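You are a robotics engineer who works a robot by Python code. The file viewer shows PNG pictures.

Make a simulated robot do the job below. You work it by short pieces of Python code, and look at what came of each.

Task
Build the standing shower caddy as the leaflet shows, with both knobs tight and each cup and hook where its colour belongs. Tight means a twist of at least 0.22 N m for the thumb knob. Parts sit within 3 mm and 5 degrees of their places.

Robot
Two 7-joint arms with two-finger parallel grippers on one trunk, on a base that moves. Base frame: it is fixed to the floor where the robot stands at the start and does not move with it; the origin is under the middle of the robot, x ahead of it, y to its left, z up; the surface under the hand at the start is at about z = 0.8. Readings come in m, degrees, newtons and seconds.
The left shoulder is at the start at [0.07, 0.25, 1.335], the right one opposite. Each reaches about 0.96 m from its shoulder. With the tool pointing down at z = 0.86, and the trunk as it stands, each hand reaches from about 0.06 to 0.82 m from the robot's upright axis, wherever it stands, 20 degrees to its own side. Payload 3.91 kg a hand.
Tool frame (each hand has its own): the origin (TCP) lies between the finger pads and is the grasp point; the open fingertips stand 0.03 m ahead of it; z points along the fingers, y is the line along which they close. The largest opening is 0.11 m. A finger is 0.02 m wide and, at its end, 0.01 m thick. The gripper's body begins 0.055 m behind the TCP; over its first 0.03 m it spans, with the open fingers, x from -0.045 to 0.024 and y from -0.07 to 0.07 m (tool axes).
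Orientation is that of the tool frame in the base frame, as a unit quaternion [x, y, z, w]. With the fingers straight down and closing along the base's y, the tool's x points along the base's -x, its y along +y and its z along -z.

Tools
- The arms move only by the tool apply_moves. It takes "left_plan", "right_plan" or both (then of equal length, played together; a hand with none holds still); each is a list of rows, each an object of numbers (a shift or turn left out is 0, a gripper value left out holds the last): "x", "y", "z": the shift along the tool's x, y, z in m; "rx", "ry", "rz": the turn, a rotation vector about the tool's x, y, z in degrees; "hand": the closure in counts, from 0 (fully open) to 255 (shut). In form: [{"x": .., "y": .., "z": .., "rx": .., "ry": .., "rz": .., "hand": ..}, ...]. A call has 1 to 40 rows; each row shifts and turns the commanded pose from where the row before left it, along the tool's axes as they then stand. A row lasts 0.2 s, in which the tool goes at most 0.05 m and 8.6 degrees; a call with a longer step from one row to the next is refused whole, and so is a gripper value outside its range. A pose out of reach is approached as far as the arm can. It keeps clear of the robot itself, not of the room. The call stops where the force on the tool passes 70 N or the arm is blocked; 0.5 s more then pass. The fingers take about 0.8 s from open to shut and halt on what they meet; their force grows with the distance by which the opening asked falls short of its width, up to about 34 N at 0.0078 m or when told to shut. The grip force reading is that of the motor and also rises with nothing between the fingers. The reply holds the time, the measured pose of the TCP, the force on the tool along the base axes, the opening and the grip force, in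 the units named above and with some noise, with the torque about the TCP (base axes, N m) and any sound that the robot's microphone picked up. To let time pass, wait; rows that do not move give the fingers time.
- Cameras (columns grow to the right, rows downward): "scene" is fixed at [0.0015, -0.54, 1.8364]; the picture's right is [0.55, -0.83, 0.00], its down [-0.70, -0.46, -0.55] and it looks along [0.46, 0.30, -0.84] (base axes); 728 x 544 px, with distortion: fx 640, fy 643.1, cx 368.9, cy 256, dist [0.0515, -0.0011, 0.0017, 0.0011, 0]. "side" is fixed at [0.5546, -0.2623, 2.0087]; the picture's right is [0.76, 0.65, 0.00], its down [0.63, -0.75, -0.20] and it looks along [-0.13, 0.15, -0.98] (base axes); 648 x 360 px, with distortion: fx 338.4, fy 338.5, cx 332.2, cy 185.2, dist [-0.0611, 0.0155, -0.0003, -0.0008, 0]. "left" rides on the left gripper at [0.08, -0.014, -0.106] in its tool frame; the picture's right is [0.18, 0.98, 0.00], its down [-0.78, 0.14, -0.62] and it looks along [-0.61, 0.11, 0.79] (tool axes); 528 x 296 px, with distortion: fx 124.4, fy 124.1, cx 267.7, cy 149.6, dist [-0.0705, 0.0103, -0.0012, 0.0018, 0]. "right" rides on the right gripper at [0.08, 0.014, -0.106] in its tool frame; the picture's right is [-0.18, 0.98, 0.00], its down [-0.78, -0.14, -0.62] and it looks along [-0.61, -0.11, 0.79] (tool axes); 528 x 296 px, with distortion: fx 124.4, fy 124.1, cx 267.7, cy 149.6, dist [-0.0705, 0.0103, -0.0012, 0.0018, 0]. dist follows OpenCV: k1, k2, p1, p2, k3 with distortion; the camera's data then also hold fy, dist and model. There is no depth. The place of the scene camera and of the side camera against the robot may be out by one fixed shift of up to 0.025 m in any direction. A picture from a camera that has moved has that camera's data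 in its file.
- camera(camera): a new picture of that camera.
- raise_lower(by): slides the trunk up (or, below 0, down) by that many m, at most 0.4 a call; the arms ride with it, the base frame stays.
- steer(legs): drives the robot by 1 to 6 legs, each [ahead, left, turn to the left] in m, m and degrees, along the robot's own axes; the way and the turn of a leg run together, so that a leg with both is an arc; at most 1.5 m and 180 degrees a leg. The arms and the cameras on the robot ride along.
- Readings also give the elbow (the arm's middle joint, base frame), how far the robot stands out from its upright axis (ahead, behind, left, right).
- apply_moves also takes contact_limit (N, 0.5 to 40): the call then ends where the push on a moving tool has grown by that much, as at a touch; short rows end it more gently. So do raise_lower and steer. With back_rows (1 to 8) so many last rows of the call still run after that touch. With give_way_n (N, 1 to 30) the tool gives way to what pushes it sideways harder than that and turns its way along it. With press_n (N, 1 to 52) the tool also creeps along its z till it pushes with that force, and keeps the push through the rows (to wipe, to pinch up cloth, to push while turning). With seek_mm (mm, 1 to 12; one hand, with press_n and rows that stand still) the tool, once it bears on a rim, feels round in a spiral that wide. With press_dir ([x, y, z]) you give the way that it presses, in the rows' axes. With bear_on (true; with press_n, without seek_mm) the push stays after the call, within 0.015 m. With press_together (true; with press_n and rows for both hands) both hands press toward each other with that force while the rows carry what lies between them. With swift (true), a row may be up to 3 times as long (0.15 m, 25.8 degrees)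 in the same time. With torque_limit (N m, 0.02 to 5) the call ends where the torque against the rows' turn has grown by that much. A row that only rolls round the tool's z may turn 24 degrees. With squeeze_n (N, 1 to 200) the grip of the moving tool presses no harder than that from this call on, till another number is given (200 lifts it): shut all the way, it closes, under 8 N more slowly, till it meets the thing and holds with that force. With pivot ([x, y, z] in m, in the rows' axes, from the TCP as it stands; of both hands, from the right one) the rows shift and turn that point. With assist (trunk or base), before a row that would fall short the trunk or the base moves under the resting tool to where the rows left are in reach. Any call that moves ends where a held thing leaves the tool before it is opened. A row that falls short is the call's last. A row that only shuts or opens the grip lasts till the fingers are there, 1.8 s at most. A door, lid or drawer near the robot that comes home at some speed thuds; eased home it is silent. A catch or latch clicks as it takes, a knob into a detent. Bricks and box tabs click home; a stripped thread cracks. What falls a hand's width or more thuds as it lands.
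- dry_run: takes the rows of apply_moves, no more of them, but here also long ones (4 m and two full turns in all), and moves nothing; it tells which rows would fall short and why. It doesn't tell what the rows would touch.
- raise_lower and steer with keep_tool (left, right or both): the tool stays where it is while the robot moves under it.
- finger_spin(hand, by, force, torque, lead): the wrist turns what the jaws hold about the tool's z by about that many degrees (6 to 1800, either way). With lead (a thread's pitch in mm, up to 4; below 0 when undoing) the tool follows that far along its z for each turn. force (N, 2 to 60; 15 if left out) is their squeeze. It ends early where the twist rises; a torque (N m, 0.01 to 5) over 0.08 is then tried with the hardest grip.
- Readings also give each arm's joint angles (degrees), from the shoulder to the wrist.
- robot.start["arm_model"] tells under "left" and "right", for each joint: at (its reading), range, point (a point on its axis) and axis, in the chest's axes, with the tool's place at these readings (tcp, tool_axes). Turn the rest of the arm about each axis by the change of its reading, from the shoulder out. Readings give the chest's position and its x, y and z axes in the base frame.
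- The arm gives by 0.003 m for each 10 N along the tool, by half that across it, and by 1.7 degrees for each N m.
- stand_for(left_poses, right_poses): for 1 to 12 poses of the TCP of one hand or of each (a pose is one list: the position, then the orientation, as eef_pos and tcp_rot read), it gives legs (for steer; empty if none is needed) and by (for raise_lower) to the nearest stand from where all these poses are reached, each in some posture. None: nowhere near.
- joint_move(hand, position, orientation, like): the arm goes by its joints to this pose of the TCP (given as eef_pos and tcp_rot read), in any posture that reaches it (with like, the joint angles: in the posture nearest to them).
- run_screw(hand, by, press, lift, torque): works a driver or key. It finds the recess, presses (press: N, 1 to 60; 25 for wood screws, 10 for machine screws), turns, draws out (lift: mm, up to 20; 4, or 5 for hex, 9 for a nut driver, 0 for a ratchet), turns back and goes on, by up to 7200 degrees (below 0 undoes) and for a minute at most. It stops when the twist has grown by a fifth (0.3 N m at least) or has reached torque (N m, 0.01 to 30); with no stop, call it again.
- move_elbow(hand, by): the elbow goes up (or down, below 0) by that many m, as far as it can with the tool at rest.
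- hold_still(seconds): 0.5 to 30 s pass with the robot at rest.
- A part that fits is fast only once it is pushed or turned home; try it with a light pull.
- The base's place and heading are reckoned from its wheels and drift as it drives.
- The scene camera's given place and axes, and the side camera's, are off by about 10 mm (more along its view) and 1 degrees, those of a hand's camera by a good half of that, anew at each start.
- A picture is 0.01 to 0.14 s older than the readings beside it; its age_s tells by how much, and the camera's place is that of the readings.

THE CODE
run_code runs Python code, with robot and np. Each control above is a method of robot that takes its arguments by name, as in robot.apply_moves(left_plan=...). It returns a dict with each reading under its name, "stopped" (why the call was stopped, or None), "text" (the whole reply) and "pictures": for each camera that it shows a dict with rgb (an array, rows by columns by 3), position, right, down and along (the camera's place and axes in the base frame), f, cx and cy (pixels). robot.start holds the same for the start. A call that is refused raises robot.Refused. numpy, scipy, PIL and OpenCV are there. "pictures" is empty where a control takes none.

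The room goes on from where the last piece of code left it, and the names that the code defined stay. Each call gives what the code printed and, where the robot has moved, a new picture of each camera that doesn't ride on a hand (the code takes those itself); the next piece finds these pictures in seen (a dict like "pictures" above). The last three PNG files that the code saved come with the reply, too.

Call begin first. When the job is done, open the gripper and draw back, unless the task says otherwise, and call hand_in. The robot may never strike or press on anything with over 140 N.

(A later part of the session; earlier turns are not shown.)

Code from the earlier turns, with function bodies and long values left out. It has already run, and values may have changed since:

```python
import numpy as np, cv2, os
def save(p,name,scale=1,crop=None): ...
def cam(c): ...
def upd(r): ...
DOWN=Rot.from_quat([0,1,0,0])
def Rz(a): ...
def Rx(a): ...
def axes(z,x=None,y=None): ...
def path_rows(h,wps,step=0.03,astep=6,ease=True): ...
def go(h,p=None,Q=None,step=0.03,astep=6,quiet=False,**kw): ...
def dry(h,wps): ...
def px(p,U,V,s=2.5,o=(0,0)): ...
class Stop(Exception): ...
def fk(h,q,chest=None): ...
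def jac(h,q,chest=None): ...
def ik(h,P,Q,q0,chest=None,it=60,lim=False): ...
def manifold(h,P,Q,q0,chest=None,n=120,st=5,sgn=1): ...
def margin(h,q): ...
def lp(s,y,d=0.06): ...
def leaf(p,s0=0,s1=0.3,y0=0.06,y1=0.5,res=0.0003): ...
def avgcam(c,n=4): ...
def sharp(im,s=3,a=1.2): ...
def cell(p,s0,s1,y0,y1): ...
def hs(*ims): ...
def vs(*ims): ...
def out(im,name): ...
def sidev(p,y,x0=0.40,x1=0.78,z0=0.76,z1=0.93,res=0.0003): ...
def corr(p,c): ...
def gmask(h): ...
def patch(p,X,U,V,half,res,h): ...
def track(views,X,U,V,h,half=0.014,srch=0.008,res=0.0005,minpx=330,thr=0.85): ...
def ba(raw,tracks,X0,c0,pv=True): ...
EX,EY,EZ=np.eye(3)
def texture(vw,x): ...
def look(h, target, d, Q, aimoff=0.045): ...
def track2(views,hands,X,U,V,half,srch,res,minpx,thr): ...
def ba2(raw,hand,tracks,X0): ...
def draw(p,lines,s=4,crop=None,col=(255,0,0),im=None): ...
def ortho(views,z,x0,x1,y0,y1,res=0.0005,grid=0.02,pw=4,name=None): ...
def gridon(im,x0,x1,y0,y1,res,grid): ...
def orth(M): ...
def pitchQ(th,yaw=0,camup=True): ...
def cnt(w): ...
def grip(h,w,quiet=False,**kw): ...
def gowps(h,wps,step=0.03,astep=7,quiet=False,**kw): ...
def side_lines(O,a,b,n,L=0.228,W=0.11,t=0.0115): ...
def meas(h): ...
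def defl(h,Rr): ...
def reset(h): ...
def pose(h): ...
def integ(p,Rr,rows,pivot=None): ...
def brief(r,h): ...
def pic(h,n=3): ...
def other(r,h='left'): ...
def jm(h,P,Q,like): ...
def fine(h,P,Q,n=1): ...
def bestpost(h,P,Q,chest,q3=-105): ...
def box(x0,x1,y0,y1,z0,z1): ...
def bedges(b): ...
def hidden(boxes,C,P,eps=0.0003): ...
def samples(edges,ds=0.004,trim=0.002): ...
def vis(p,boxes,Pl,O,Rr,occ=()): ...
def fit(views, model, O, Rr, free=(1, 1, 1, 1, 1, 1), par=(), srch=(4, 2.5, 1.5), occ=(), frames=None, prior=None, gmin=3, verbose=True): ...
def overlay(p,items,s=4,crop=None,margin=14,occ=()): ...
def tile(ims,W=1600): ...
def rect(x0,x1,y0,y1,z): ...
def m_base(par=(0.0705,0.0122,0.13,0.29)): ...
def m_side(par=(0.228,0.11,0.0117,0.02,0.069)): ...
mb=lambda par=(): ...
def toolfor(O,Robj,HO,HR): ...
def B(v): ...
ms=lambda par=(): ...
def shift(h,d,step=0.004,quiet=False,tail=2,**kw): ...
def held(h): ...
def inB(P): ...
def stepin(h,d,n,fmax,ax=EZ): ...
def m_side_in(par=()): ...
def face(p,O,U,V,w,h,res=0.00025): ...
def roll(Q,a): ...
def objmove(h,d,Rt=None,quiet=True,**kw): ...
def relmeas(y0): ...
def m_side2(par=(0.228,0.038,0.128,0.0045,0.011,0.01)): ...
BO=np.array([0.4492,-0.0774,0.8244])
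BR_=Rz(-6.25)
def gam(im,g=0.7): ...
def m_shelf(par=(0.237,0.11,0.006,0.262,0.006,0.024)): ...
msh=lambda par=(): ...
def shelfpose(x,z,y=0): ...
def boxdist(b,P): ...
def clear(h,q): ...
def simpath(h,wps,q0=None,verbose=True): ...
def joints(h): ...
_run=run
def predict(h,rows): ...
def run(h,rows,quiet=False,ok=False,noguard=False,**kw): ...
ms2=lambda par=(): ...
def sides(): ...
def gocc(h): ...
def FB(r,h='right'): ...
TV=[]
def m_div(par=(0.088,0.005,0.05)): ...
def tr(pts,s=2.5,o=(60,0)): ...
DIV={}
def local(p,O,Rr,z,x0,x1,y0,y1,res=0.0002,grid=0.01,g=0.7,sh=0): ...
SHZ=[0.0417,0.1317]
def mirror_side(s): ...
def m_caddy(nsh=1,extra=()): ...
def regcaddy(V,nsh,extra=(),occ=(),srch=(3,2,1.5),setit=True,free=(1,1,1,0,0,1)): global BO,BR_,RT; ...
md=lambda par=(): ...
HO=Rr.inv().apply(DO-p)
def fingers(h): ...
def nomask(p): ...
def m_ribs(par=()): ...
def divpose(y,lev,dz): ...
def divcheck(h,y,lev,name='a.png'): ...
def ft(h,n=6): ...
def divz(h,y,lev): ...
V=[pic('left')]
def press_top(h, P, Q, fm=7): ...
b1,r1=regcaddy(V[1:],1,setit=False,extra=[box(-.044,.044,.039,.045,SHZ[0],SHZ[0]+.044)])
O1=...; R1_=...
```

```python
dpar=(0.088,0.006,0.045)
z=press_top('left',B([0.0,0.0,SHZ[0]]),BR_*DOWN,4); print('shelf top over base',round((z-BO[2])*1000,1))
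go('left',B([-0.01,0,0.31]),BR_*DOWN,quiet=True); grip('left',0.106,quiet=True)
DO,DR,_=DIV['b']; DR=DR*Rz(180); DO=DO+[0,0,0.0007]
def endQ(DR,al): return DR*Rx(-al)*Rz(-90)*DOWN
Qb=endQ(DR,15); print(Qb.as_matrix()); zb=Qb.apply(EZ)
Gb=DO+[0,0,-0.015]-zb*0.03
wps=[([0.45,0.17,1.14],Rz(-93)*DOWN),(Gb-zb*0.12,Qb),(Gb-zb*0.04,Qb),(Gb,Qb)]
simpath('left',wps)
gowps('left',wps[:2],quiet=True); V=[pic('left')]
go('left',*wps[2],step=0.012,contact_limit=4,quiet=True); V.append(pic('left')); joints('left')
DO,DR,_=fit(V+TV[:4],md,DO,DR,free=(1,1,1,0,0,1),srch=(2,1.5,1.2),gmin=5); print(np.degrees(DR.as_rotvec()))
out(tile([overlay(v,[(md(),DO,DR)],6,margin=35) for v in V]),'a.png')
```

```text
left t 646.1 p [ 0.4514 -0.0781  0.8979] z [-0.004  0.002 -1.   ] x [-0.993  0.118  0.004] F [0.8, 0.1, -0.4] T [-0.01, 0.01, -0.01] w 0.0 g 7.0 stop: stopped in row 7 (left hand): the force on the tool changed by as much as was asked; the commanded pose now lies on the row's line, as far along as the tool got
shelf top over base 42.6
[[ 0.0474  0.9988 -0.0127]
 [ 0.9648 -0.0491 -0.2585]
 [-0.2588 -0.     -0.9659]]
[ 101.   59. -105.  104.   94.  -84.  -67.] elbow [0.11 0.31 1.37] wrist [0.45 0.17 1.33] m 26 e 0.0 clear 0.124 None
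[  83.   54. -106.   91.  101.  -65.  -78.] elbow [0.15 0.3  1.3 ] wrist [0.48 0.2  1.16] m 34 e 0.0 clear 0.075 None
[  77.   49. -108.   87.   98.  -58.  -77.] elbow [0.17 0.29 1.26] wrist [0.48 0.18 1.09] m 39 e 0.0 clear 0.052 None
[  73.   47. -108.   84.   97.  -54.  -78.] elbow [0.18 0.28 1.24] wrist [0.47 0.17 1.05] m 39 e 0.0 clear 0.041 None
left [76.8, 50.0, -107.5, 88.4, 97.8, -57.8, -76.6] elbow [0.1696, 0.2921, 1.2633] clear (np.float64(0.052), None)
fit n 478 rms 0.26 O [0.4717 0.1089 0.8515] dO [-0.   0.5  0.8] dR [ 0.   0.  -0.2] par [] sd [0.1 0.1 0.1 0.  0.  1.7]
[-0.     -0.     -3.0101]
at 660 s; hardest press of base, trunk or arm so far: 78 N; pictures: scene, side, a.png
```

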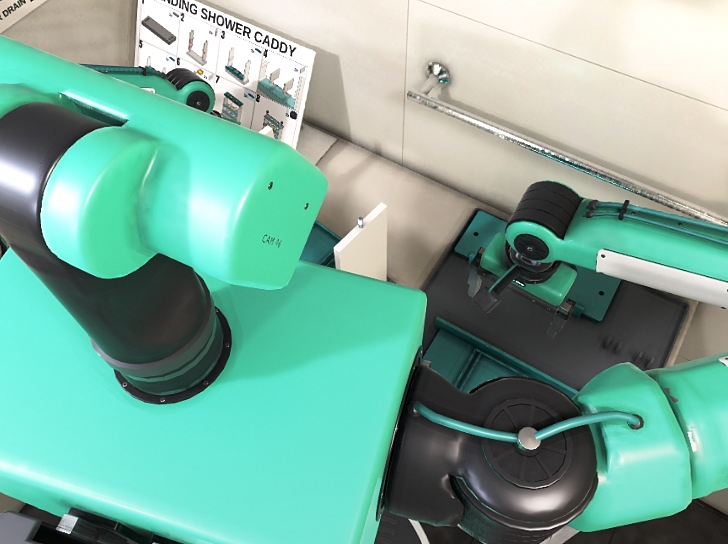

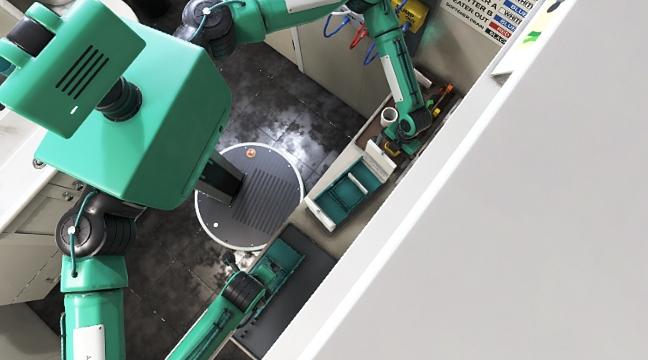

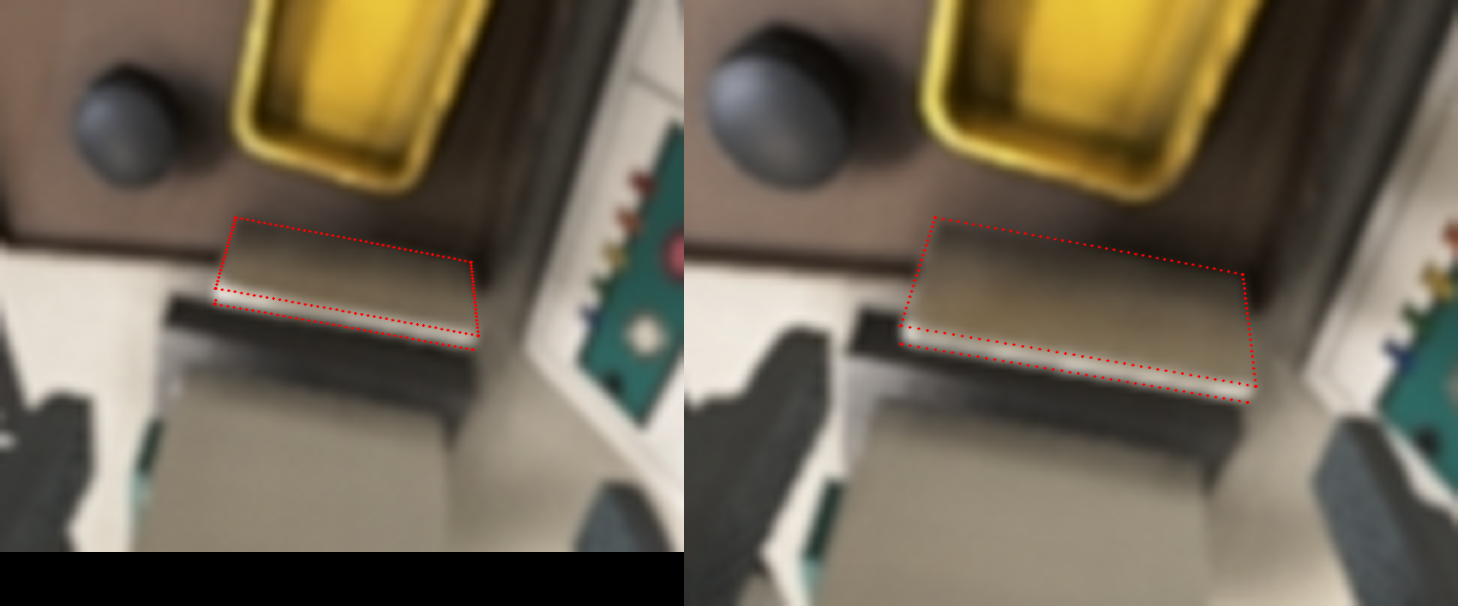

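```python
SHZ=[0.0424,0.1324]
Qb=endQ(DR,15); zb=Qb.apply(EZ); Gb=DO+[0,0,-0.0075]+zb*0.0078-zb*0.03
r=go('left',Gb,Qb,step=0.005,contact_limit=3); assert not r['stopped']
grip('left',0.0,squeeze_n=20); run('left',[{},{}],quiet=True)
p,Rr=pose('left'); HO=Rr.inv().apply(DO-p); HR=Rr.inv()*DR; print(HO)
r=shift('left',[0,0.004,0.04],step=0.008,contact_limit=5)
r=shift('left',[0,0.02,0.07],step=0.015,quiet=True)
pl=pic('left'); p,Rr=pl['tp'],pl['tR']
O1,R1_,_=fit([nomask(pl)],md,p+Rr.apply(HO),Rr*HR,occ=fingers('left'),srch=(2,1.5),prior=[.001,.001,.0005,.03,.01,.03])
out(overlay(nomask(pl),[(md(),p+Rr.apply(HO),Rr*HR)],8,margin=20),'b.png')
```

```text
left t 663.1 p [0.4724 0.1128 0.8663] z [-0.018 -0.258 -0.966] x [ 0.052  0.965 -0.258] F [0.0, 0.3, 0.1] T [-0.05, -0.04, 0.0] w 0.1066 g 0.1 stop: None
left t 664.4 p [0.473  0.1137 0.8662] z [-0.016 -0.255 -0.967] x [ 0.055  0.965 -0.255] F [-0.5, 0.6, 2.9] T [0.02, -0.04, -0.01] w 0.0871 g 20.1 stop: None
[-0.0012 -0.0003  0.015 ]
left t 667.1 p [0.4726 0.1194 0.9058] z [-0.016 -0.255 -0.967] x [ 0.055  0.965 -0.255] F [0.3, -0.1, 0.5] T [0.01, -0.02, -0.02] w 0.087 g 19.9 stop: None
fit n 61 rms 0.22 O [0.4726 0.133  0.9614] dO [ 0.2  0.2 -0.2] dR [-0.7   0.03  0.32] par [] sd [0.4 0.4 0.3 6.  8.  9.1]
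at 669 s; hardest press of base, trunk or arm so far: 78 N; pictures: scene, side, b.png
```

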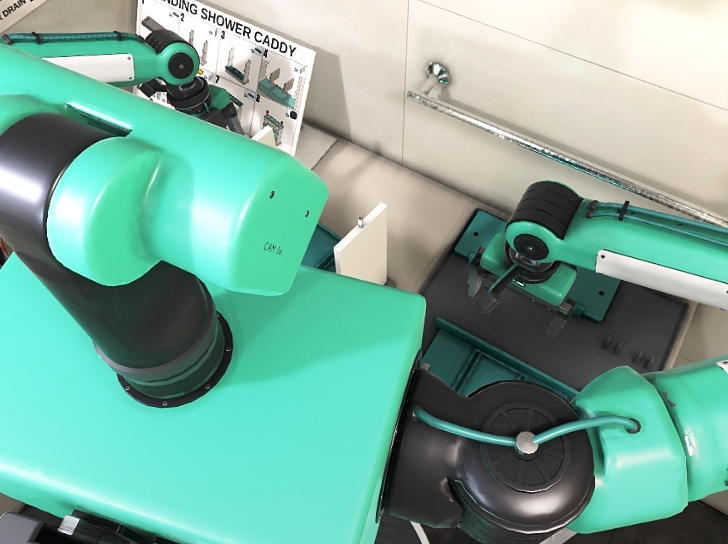

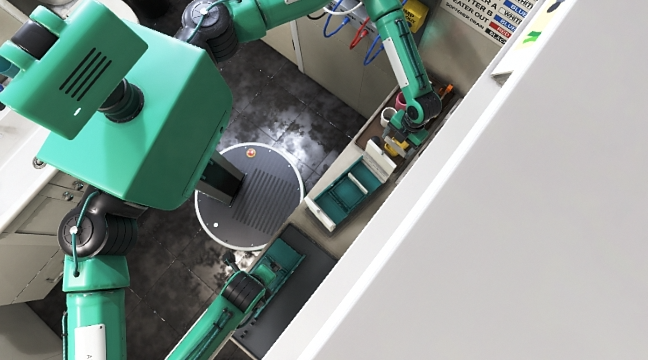

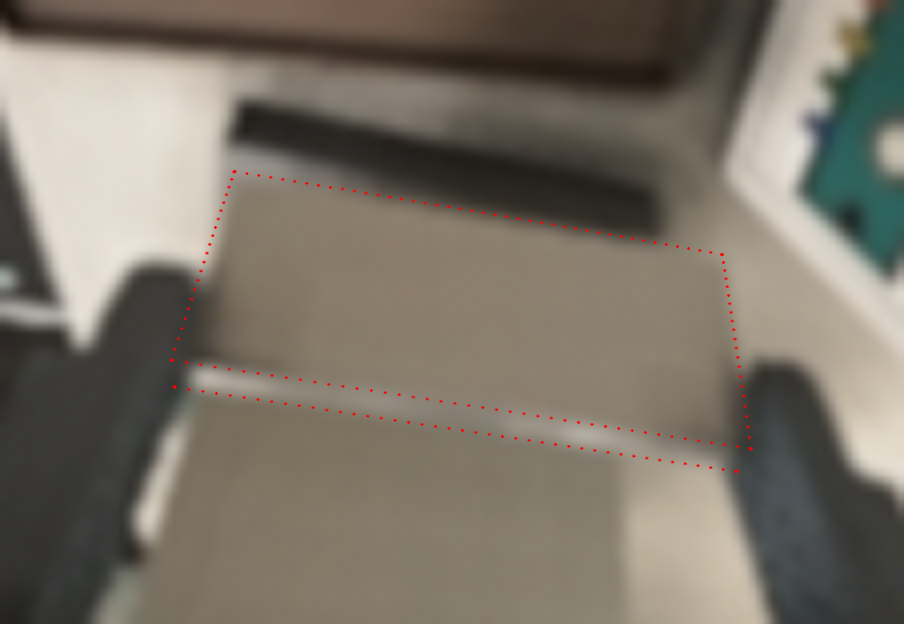

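```python
import inspect
print(pose('left'),pose('right'))
print(held('left'))
print(joints('left'),joints('right'))
```

```text
(array([0.473 , 0.1379, 0.9757]), Rotation.from_matrix(array([[ 0.0531,  0.9985, -0.016 ],
                            [ 0.9646, -0.0554, -0.2578],
                            [-0.2583, -0.0018, -0.9661]]))) (array([ 0.4503, -0.4508,  1.0513]), Rotation.from_matrix(array([[-1.    , -0.0019, -0.0021],
                            [-0.0019,  1.    , -0.0001],
                            [ 0.0021, -0.    , -1.    ]])))
(array([0.4724, 0.1329, 0.9616]), Rotation.from_matrix(array([[ 0.9987,  0.051 , -0.0008],
                            [-0.051 ,  0.9987,  0.0026],
                            [ 0.0009, -0.0026,  1.    ]])))
left [84.1, 54.0, -106.3, 93.8, 100.2, -64.7, -75.6] elbow [0.1497, 0.3064, 1.2939] clear (np.float64(0.063), None)
right [92.4, 62.3, -109.8, 137.7, 77.5, -77.2, 94.0] elbow [0.4514, -0.8143, 1.3282] clear (np.float64(0.211), np.float64(0.202))
None None
at 669 s; hardest press of base, trunk or arm so far: 78 N; pictures: none, as the robot has not moved
```

```python
Rd=BR_
P,Q=divpose(-0.042,0,0.03); print(P,Q.as_matrix().round(3))
p0,Q0=pose('left')
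simpath('left',[(p0+[0,0,0.18],Q0),(np.array([P[0],P[1],1.155]),Q),(P,Q)])
s=cam('scene'); sd=cam('side'); save(s,'a.png',2); save(sd,'b.png',2)
```

```text
[ 0.4462 -0.1132  0.9549] [[ 0.112  0.993 -0.032]
 [ 0.96  -0.117 -0.254]
 [-0.256 -0.003 -0.967]]
[  99.   57. -100.   98.  109.  -82.  -72.] elbow [0.13 0.31 1.36] wrist [0.48 0.19 1.34] m 33 e 0.0 clear 0.066 None
[ 100.   36. -100.  115.  105.  -72.  -39.] elbow [0.25 0.24 1.38] wrist [ 0.45 -0.07  1.34] m 29 e 0.0 clear 0.135 0.247
[  83.   33. -111.  108.   86.  -57.  -40.] elbow [0.27 0.23 1.28] wrist [ 0.45 -0.07  1.14] m 29 e 0.0 clear 0.053 0.18
at 669 s; hardest press of base, trunk or arm so far: 78 N; pictures: a.png, b.png
```

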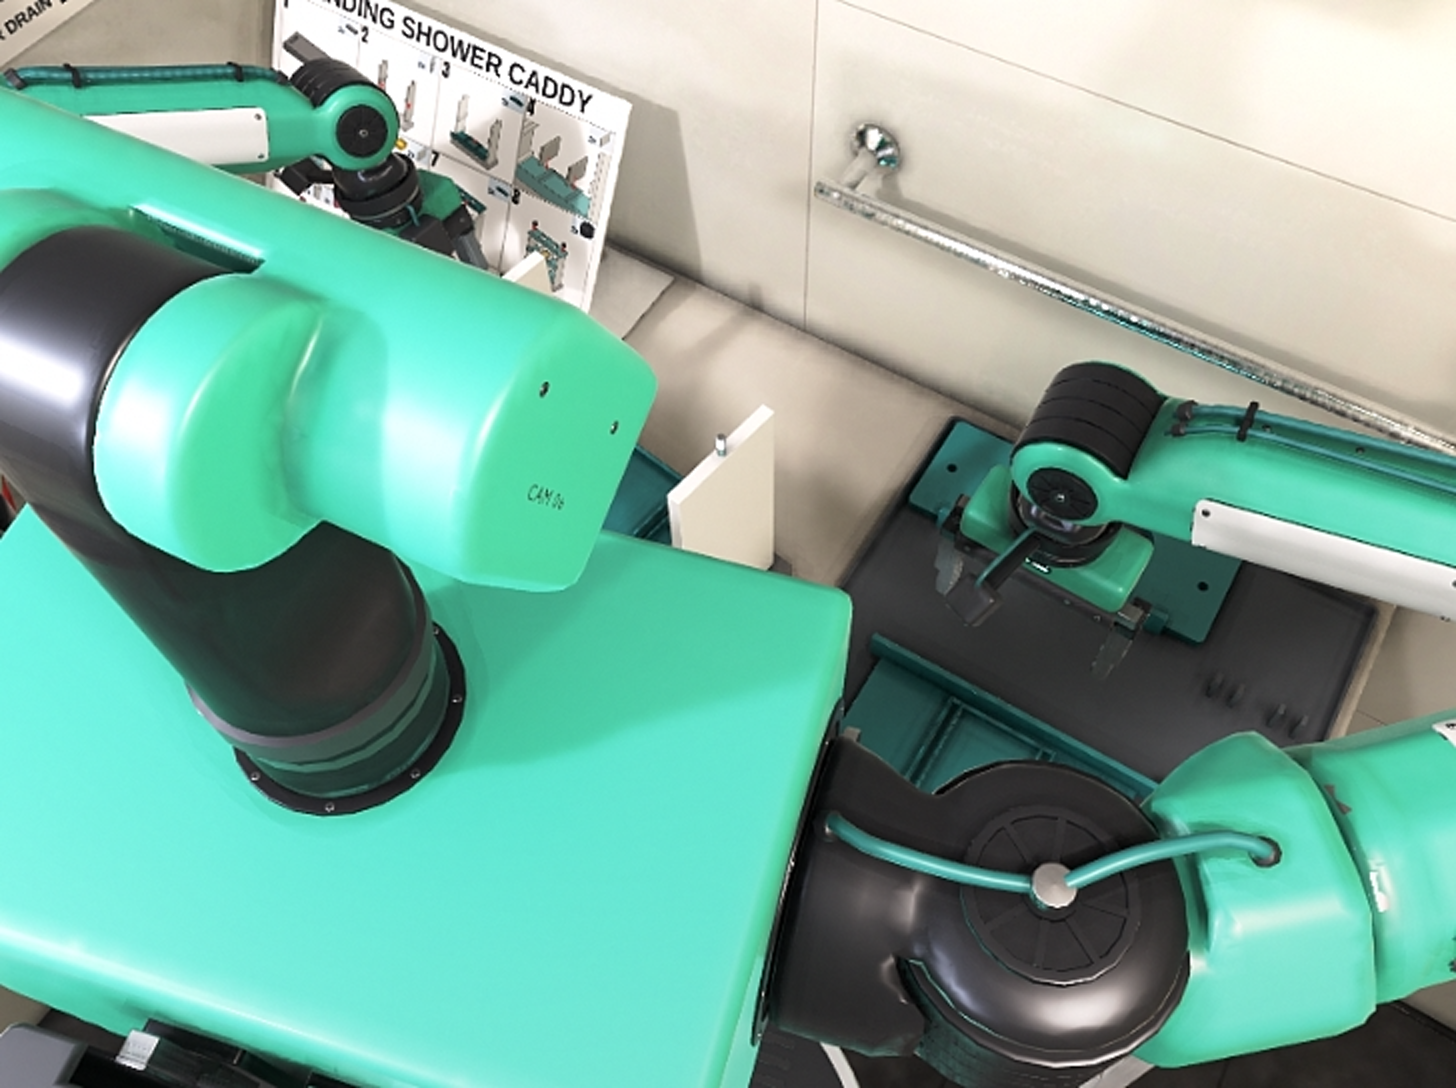

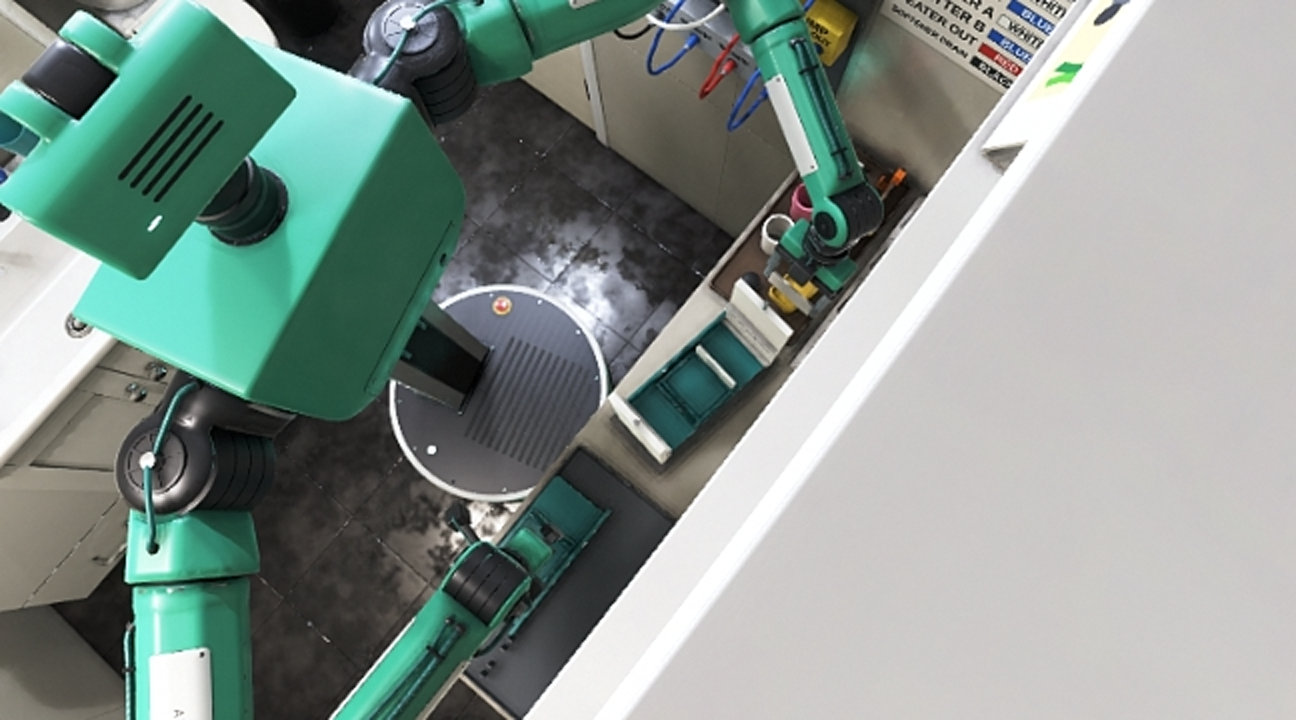

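```python
p0,Q0=pose('left')
P,Q=divpose(-0.042,0,0.03)
gowps('left',[(p0+[0,0,0.18],Q0),(np.array([P[0],P[1],1.158]),Q)],step=0.025)
go('left',[P[0],P[1],1.07],Q,step=0.02,quiet=True)
go('left',P,Q,step=0.01,contact_limit=5)
joints('left')
print(divz('left',-0.042,0))
e=divcheck('left',-0.042,0)
```

```text
left t 674.2 p [ 0.4435 -0.1106  1.157 ] z [-0.029 -0.257 -0.966] x [ 0.116  0.959 -0.258] F [-0.4, 0.2, -0.2] T [0.0, -0.03, -0.01] w 0.087 g 19.7 stop: None
left t 681.2 p [ 0.4474 -0.1125  0.9559] z [-0.036 -0.249 -0.968] x [ 0.115  0.961 -0.252] F [-0.8, -0.7, -1.6] T [0.01, -0.02, 0.01] w 0.087 g 20.4 stop: None
left [82.2, 32.9, -110.5, 108.1, 85.3, -57.3, -39.9] elbow [0.2729, 0.2266, 1.2819] clear (np.float64(0.057), np.float64(0.183))
[ 0.9  1.1 30. ]
fit n 100 rms 0.21 O [ 0.4496 -0.076   0.8243] dO [-0.4  0.4  0. ] dR [ 0.    0.   -0.09] par [] sd [0.1 0.4 0.  0.  0.  0.9]
caddy [ 0.4496 -0.076   0.8243] -6.52
fit n 56 rms 0.22 O [ 0.4464 -0.1174  0.9407] dO [0.3 0.  0. ] dR [0. 0. 0.] par [] sd [0.2 0.1 0.  0.  0.  0. ]
bottom centre rel. groove mm [ 1.4  0.7 30. ] yaw [ 0.19  0.14 -0.09]
at 681 s; hardest press of base, trunk or arm so far: 78 N; pictures: scene, side, a.png
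```

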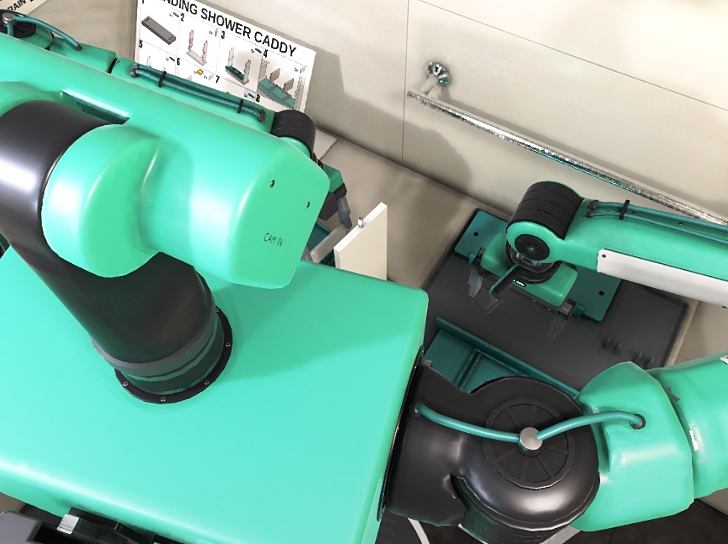

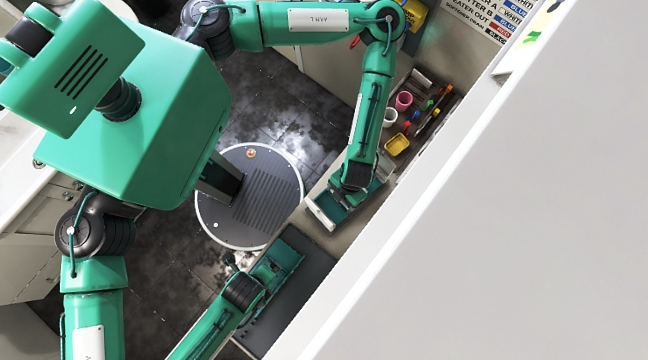

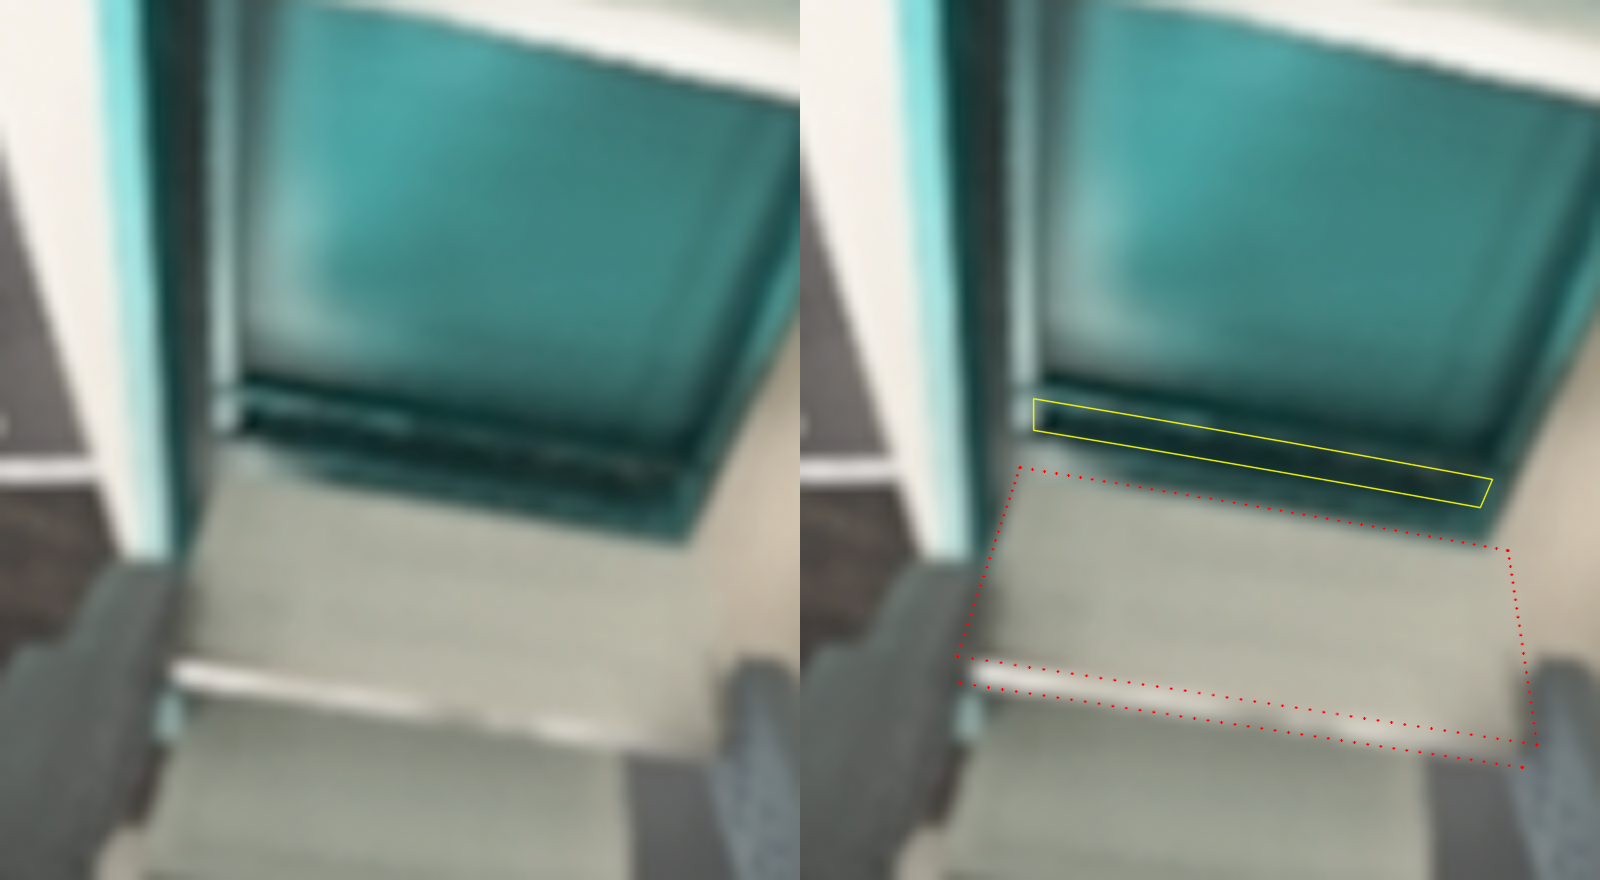

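```python
objmove('left',BR_.apply([-0.0008,-0.0005,-0.019]))
print(divz('left',-0.042,0))
e=divcheck('left',-0.042,0)
```

```text
[ 0.1  0.4 11.1]
fit n 93 rms 0.22 O [ 0.4494 -0.0758  0.8243] dO [-0.6  0.6  0. ] dR [0.   0.   0.01] par [] sd [0.1 0.5 0.  0.  0.  0.9]
caddy [ 0.4494 -0.0758  0.8243] -6.43
fit n 64 rms 0.29 O [ 0.4457 -0.1179  0.9217] dO [ 0.4 -0.1  0. ] dR [0. 0. 0.] par [] sd [0.2 0.1 0.  0.  0.  0. ]
bottom centre rel. groove mm [ 0.9 -0.1 11. ] yaw [ 0.12  0.13 -0.1 ]
at 683 s; hardest press of base, trunk or arm so far: 78 N; pictures: scene, side, a.png
```

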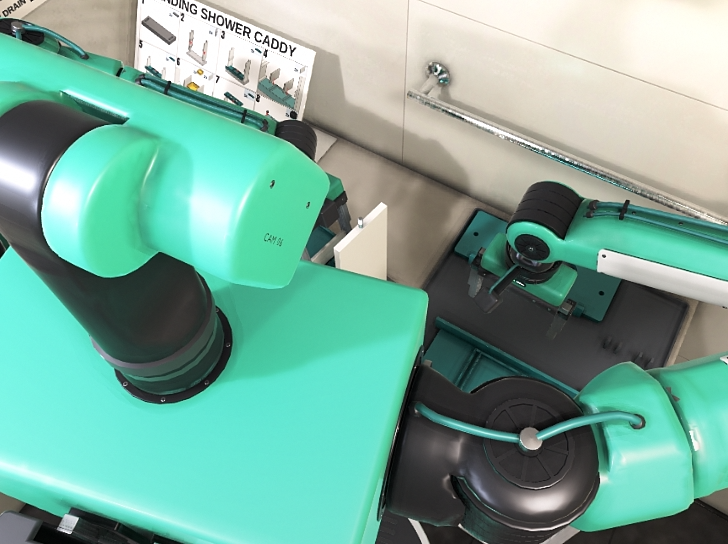

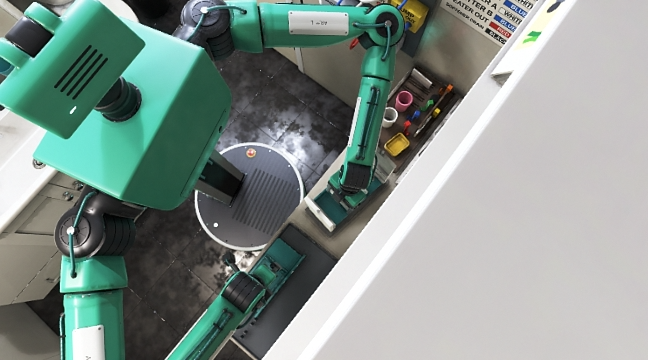

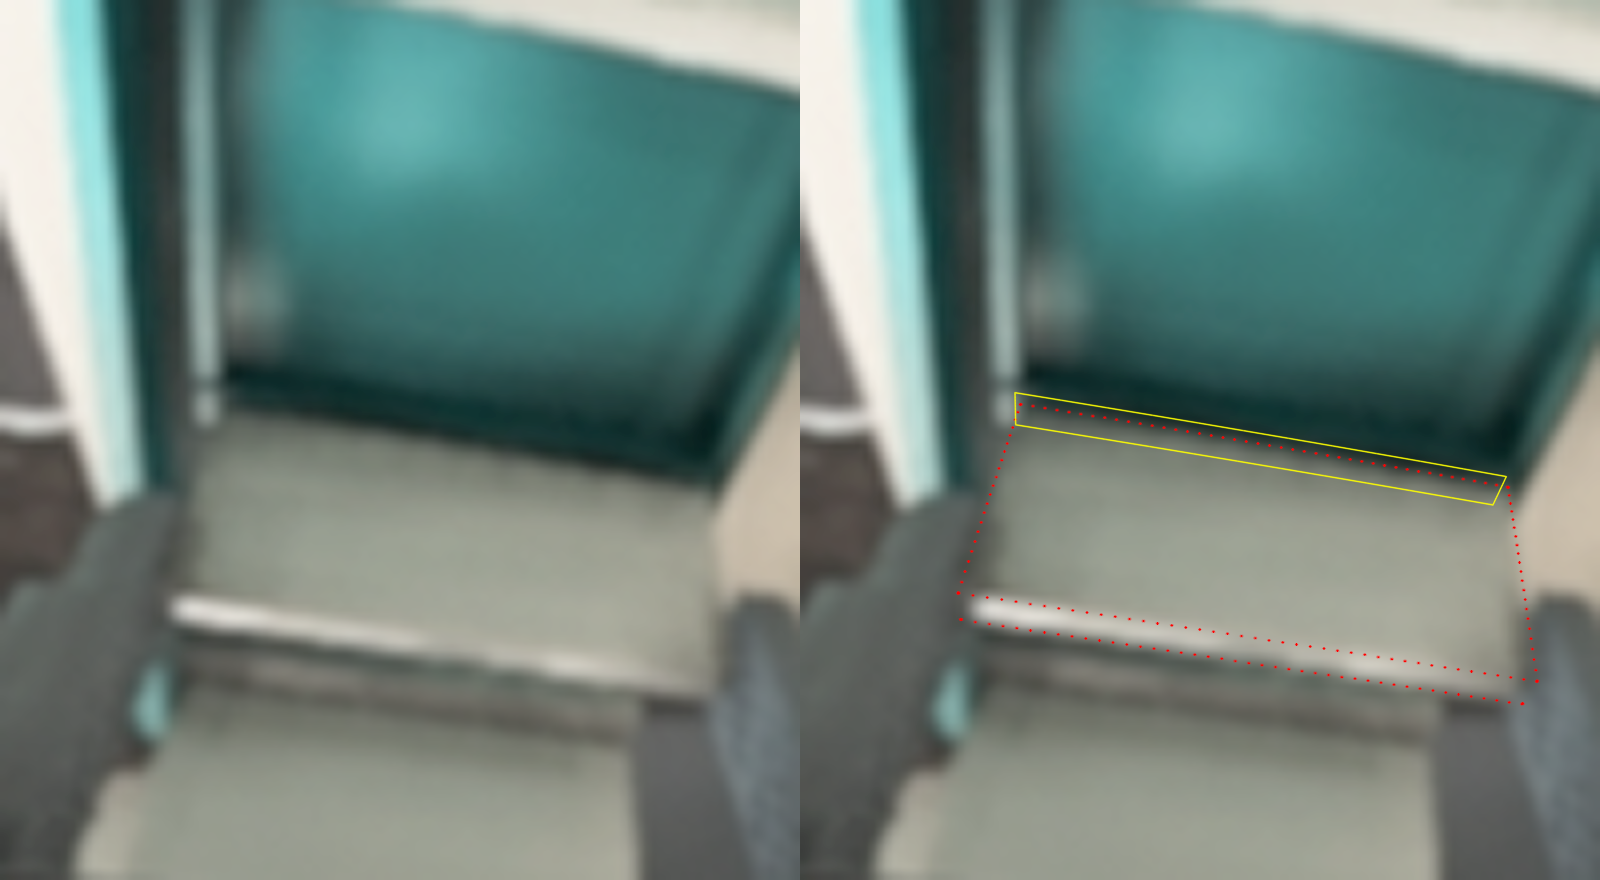

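```python
objmove('left',BR_.apply([-0.0005,0,-0.002]))
def divin(h,y,lev,n=12,fm=4):
    for i in range(n):
        r=shift(h,[0,0,-0.001],quiet=True,tail=3); F=BR_.inv().apply(r[h+'_wrist_force'])
        ex=[l for l in r['text'].split('\n') if any(k in l.lower() for k in('click','sound','snap','thud','heard','crack'))]
        print(divz(h,y,lev),'F',np.round(F,1),'T',np.round(BR_.inv().apply(r[h+'_ft_torque']),2),ex)
        if F[2]>fm: break
divin('left',-0.042,0)
```

```text
[-0.6  1.9  8.9] F [-0.7 -0.5 -0.9] T [-0.05 -0.01  0.  ] []
[-0.4  0.4  7.4] F [ 0.2 -1.1  0. ] T [-0.05  0.08  0.04] []
[-0.8  1.1  6. ] F [-0.8 -0.9 -0.9] T [-0.03 -0.05  0.08] []
[-0.7  0.5  3.9] F [-0.1  0.3  0.3] T [-0.    0.03 -0.01] []
[-0.6  0.5  3.1] F [-0.4 -1.  -0.9] T [-0.05 -0.02  0.04] []
[-0.4  1.6  2.5] F [ 0.2 -1.5  0.9] T [-0.08 -0.03  0.03] []
[0.1 1.4 2.4] F [-0.7 -0.1 -0.2] T [-0.06  0.    0.04] []
[0.  1.4 2.3] F [ 0.  -0.2  1.6] T [-0.   -0.05  0.02] []
[0.  1.4 2.3] F [ 0.4 -0.7  4. ] T [0.03 0.01 0.02] []
at 692 s; hardest press of base, trunk or arm so far: 78 N; pictures: scene, side
```

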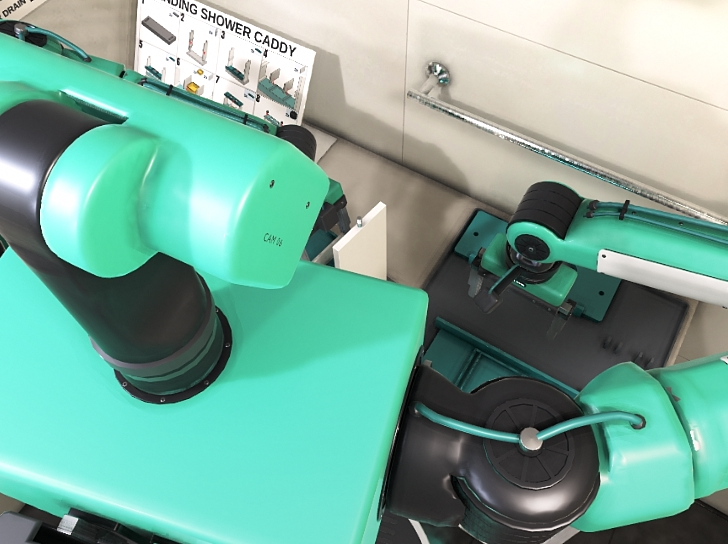

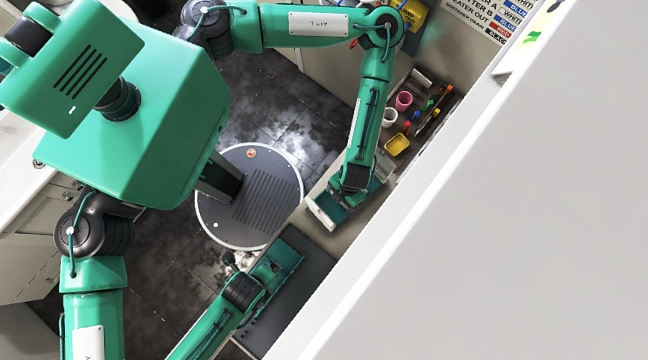

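```python
divin('left',-0.042,0,n=2,fm=7)
shift('left',[0,0,0.002],quiet=True)
grip('left',0.096)
shift('left',[0,0,0.04],step=0.005,quiet=True)
Qv=BR_*Rx(-15)*Rz(-90)*DOWN
print(np.round(Qv.as_matrix(),2), np.round(pose('left')[1].as_matrix(),2))
pl=pic('left'); out(gam(draw(pl,[],3),0.8),'a.png')
```

```text
[0.  1.4 2.2] F [-0.9  0.7  6.5] T [-0.01 -0.   -0.02] []
[0.1 1.3 2.2] F [-0.9  0.9  9.3] T [ 0.   -0.01  0.03] []
left t 695.7 p [ 0.4465 -0.1134  0.9268] z [-0.034 -0.251 -0.967] x [ 0.11   0.961 -0.253] F [-0.5, -0.3, 0.8] T [0.04, 0.0, 0.02] w 0.0959 g 0.0 stop: None
[[ 0.11  0.99 -0.03]
 [ 0.96 -0.11 -0.26]
 [-0.26 -0.   -0.97]] [[ 0.11  0.99 -0.03]
 [ 0.96 -0.11 -0.25]
 [-0.25 -0.   -0.97]]
at 698 s; hardest press of base, trunk or arm so far: 78 N; pictures: scene, side, a.png
```

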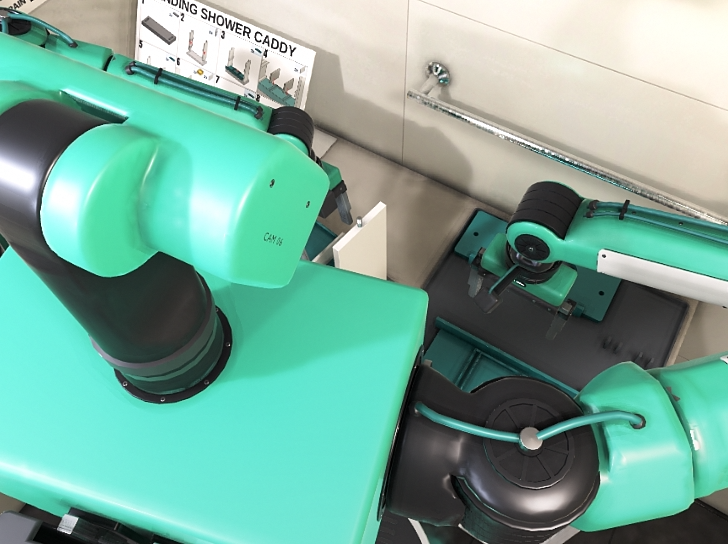

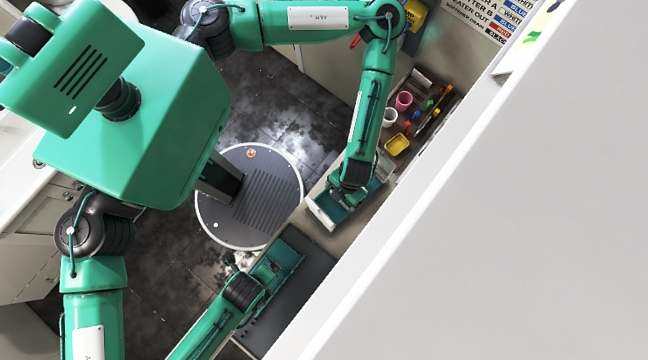

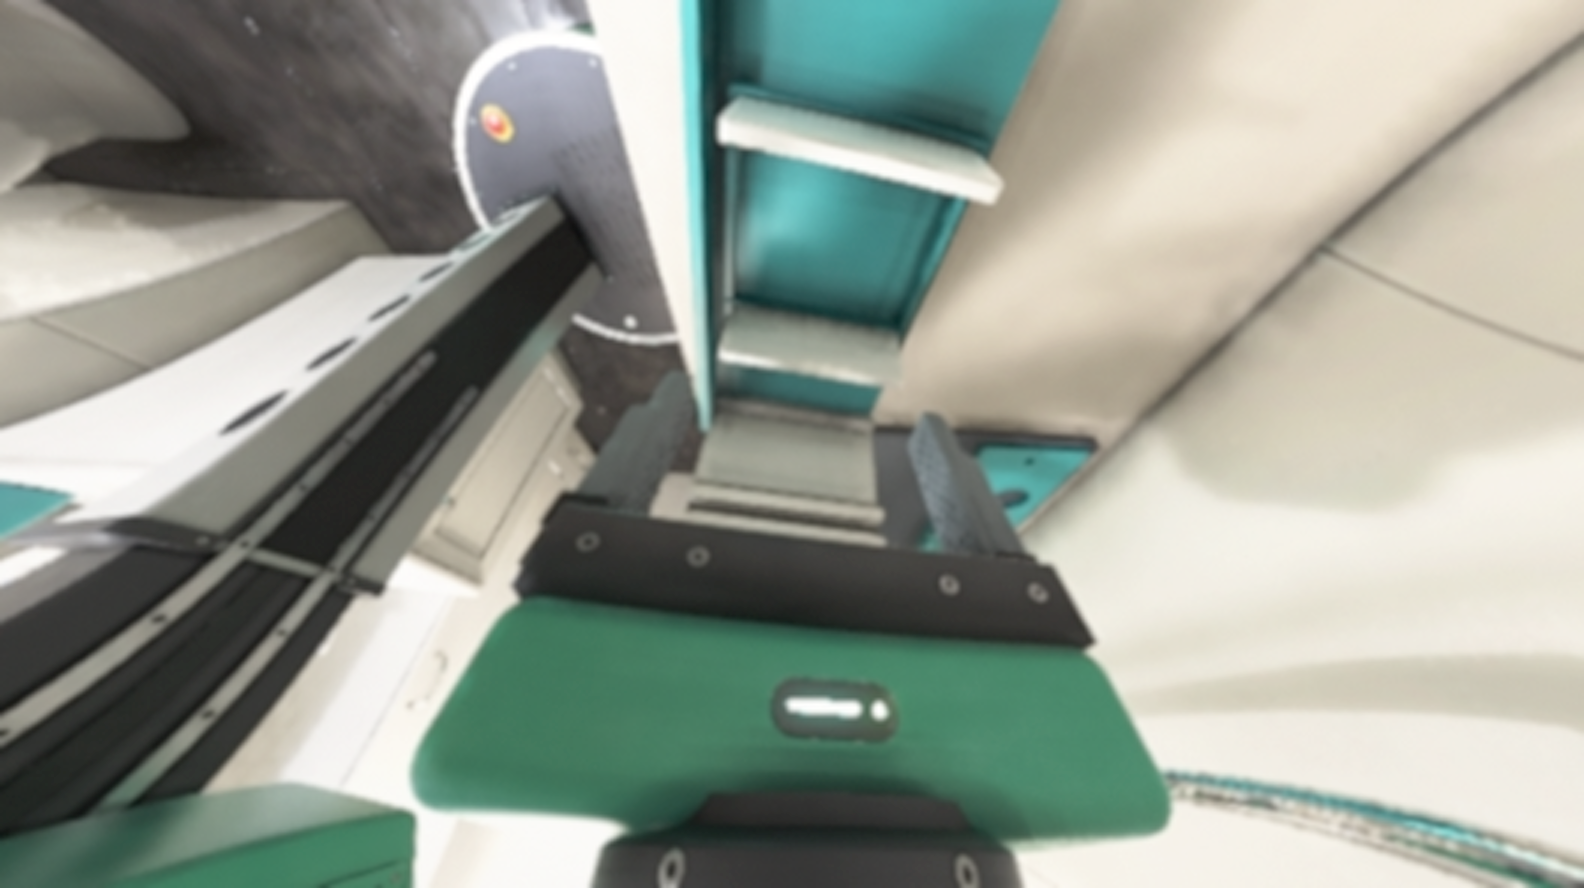

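```python
Qv=BR_*Rz(-90)*DOWN
go('left',B([0,-0.042,SHZ[0]+0.1]),Qv,step=0.01,quiet=True)
for x in (-0.028,0.028):
    z=press_top('left',B([x,-0.042,SHZ[0]+0.045]),Qv); print(x,round((z-BO[2]-SHZ[0])*1000,1))
go('left',B([0,-0.035,SHZ[0]+0.1]),Qv,step=0.01,quiet=True)
grip('left',0.09,squeeze_n=200,quiet=True)
go('left',B([0,-0.035,0.33]),Qv,step=0.02)
joints('left')
pl=pic('left'); out(gam(draw(pl,[],3),0.8),'a.png')
regcaddy([nomask(pl)],1,setit=False,occ=fingers('left'))
```

```text
left t 708.0 p [ 0.4171 -0.1147  0.9416] z [ 0.001 -0.001 -1.   ] x [ 0.11   0.994 -0.001] F [0.5, 0.8, 1.4] T [-0.03, -0.03, -0.01] w 0.0002 g 1.1 stop: stopped in row 8 (left hand): the force on the tool changed by as much as was asked; the commanded pose now lies on the row's line, as far along as the tool got
-0.028 44.7
left t 713.4 p [ 0.474  -0.1226  0.9409] z [ 0.  0. -1.] x [0.113 0.994 0.   ] F [0.1, -0.4, -0.3] T [0.01, -0.01, -0.03] w 0.0001 g 0.1 stop: stopped in row 8 (left hand): the force on the tool changed by as much as was asked; the commanded pose now lies on the row's line, as far along as the tool got
0.028 44.3
left t 719.9 p [ 0.4467 -0.11    1.1552] z [ 0.003 -0.006 -1.   ] x [ 0.11   0.994 -0.005] F [-1.0, -0.7, 0.8] T [0.01, -0.02, 0.01] w 0.0903 g 0.0 stop: None
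left [103.1, 31.2, -102.2, 117.1, 97.4, -79.9, -29.9] elbow [0.2742, 0.2182, 1.4081] clear (np.float64(0.159), np.float64(0.259))
fit n 353 rms 0.32 O [ 0.451  -0.0765  0.8242] dO [ 1.  -0.1 -0.1] dR [ 0.    0.   -0.05] par [] sd [0.1 0.2 0.3 0.  0.  1. ]
caddy [ 0.451  -0.0765  0.8242] -6.48
at 720 s; hardest press of base, trunk or arm so far: 78 N; pictures: scene, side, a.png
```

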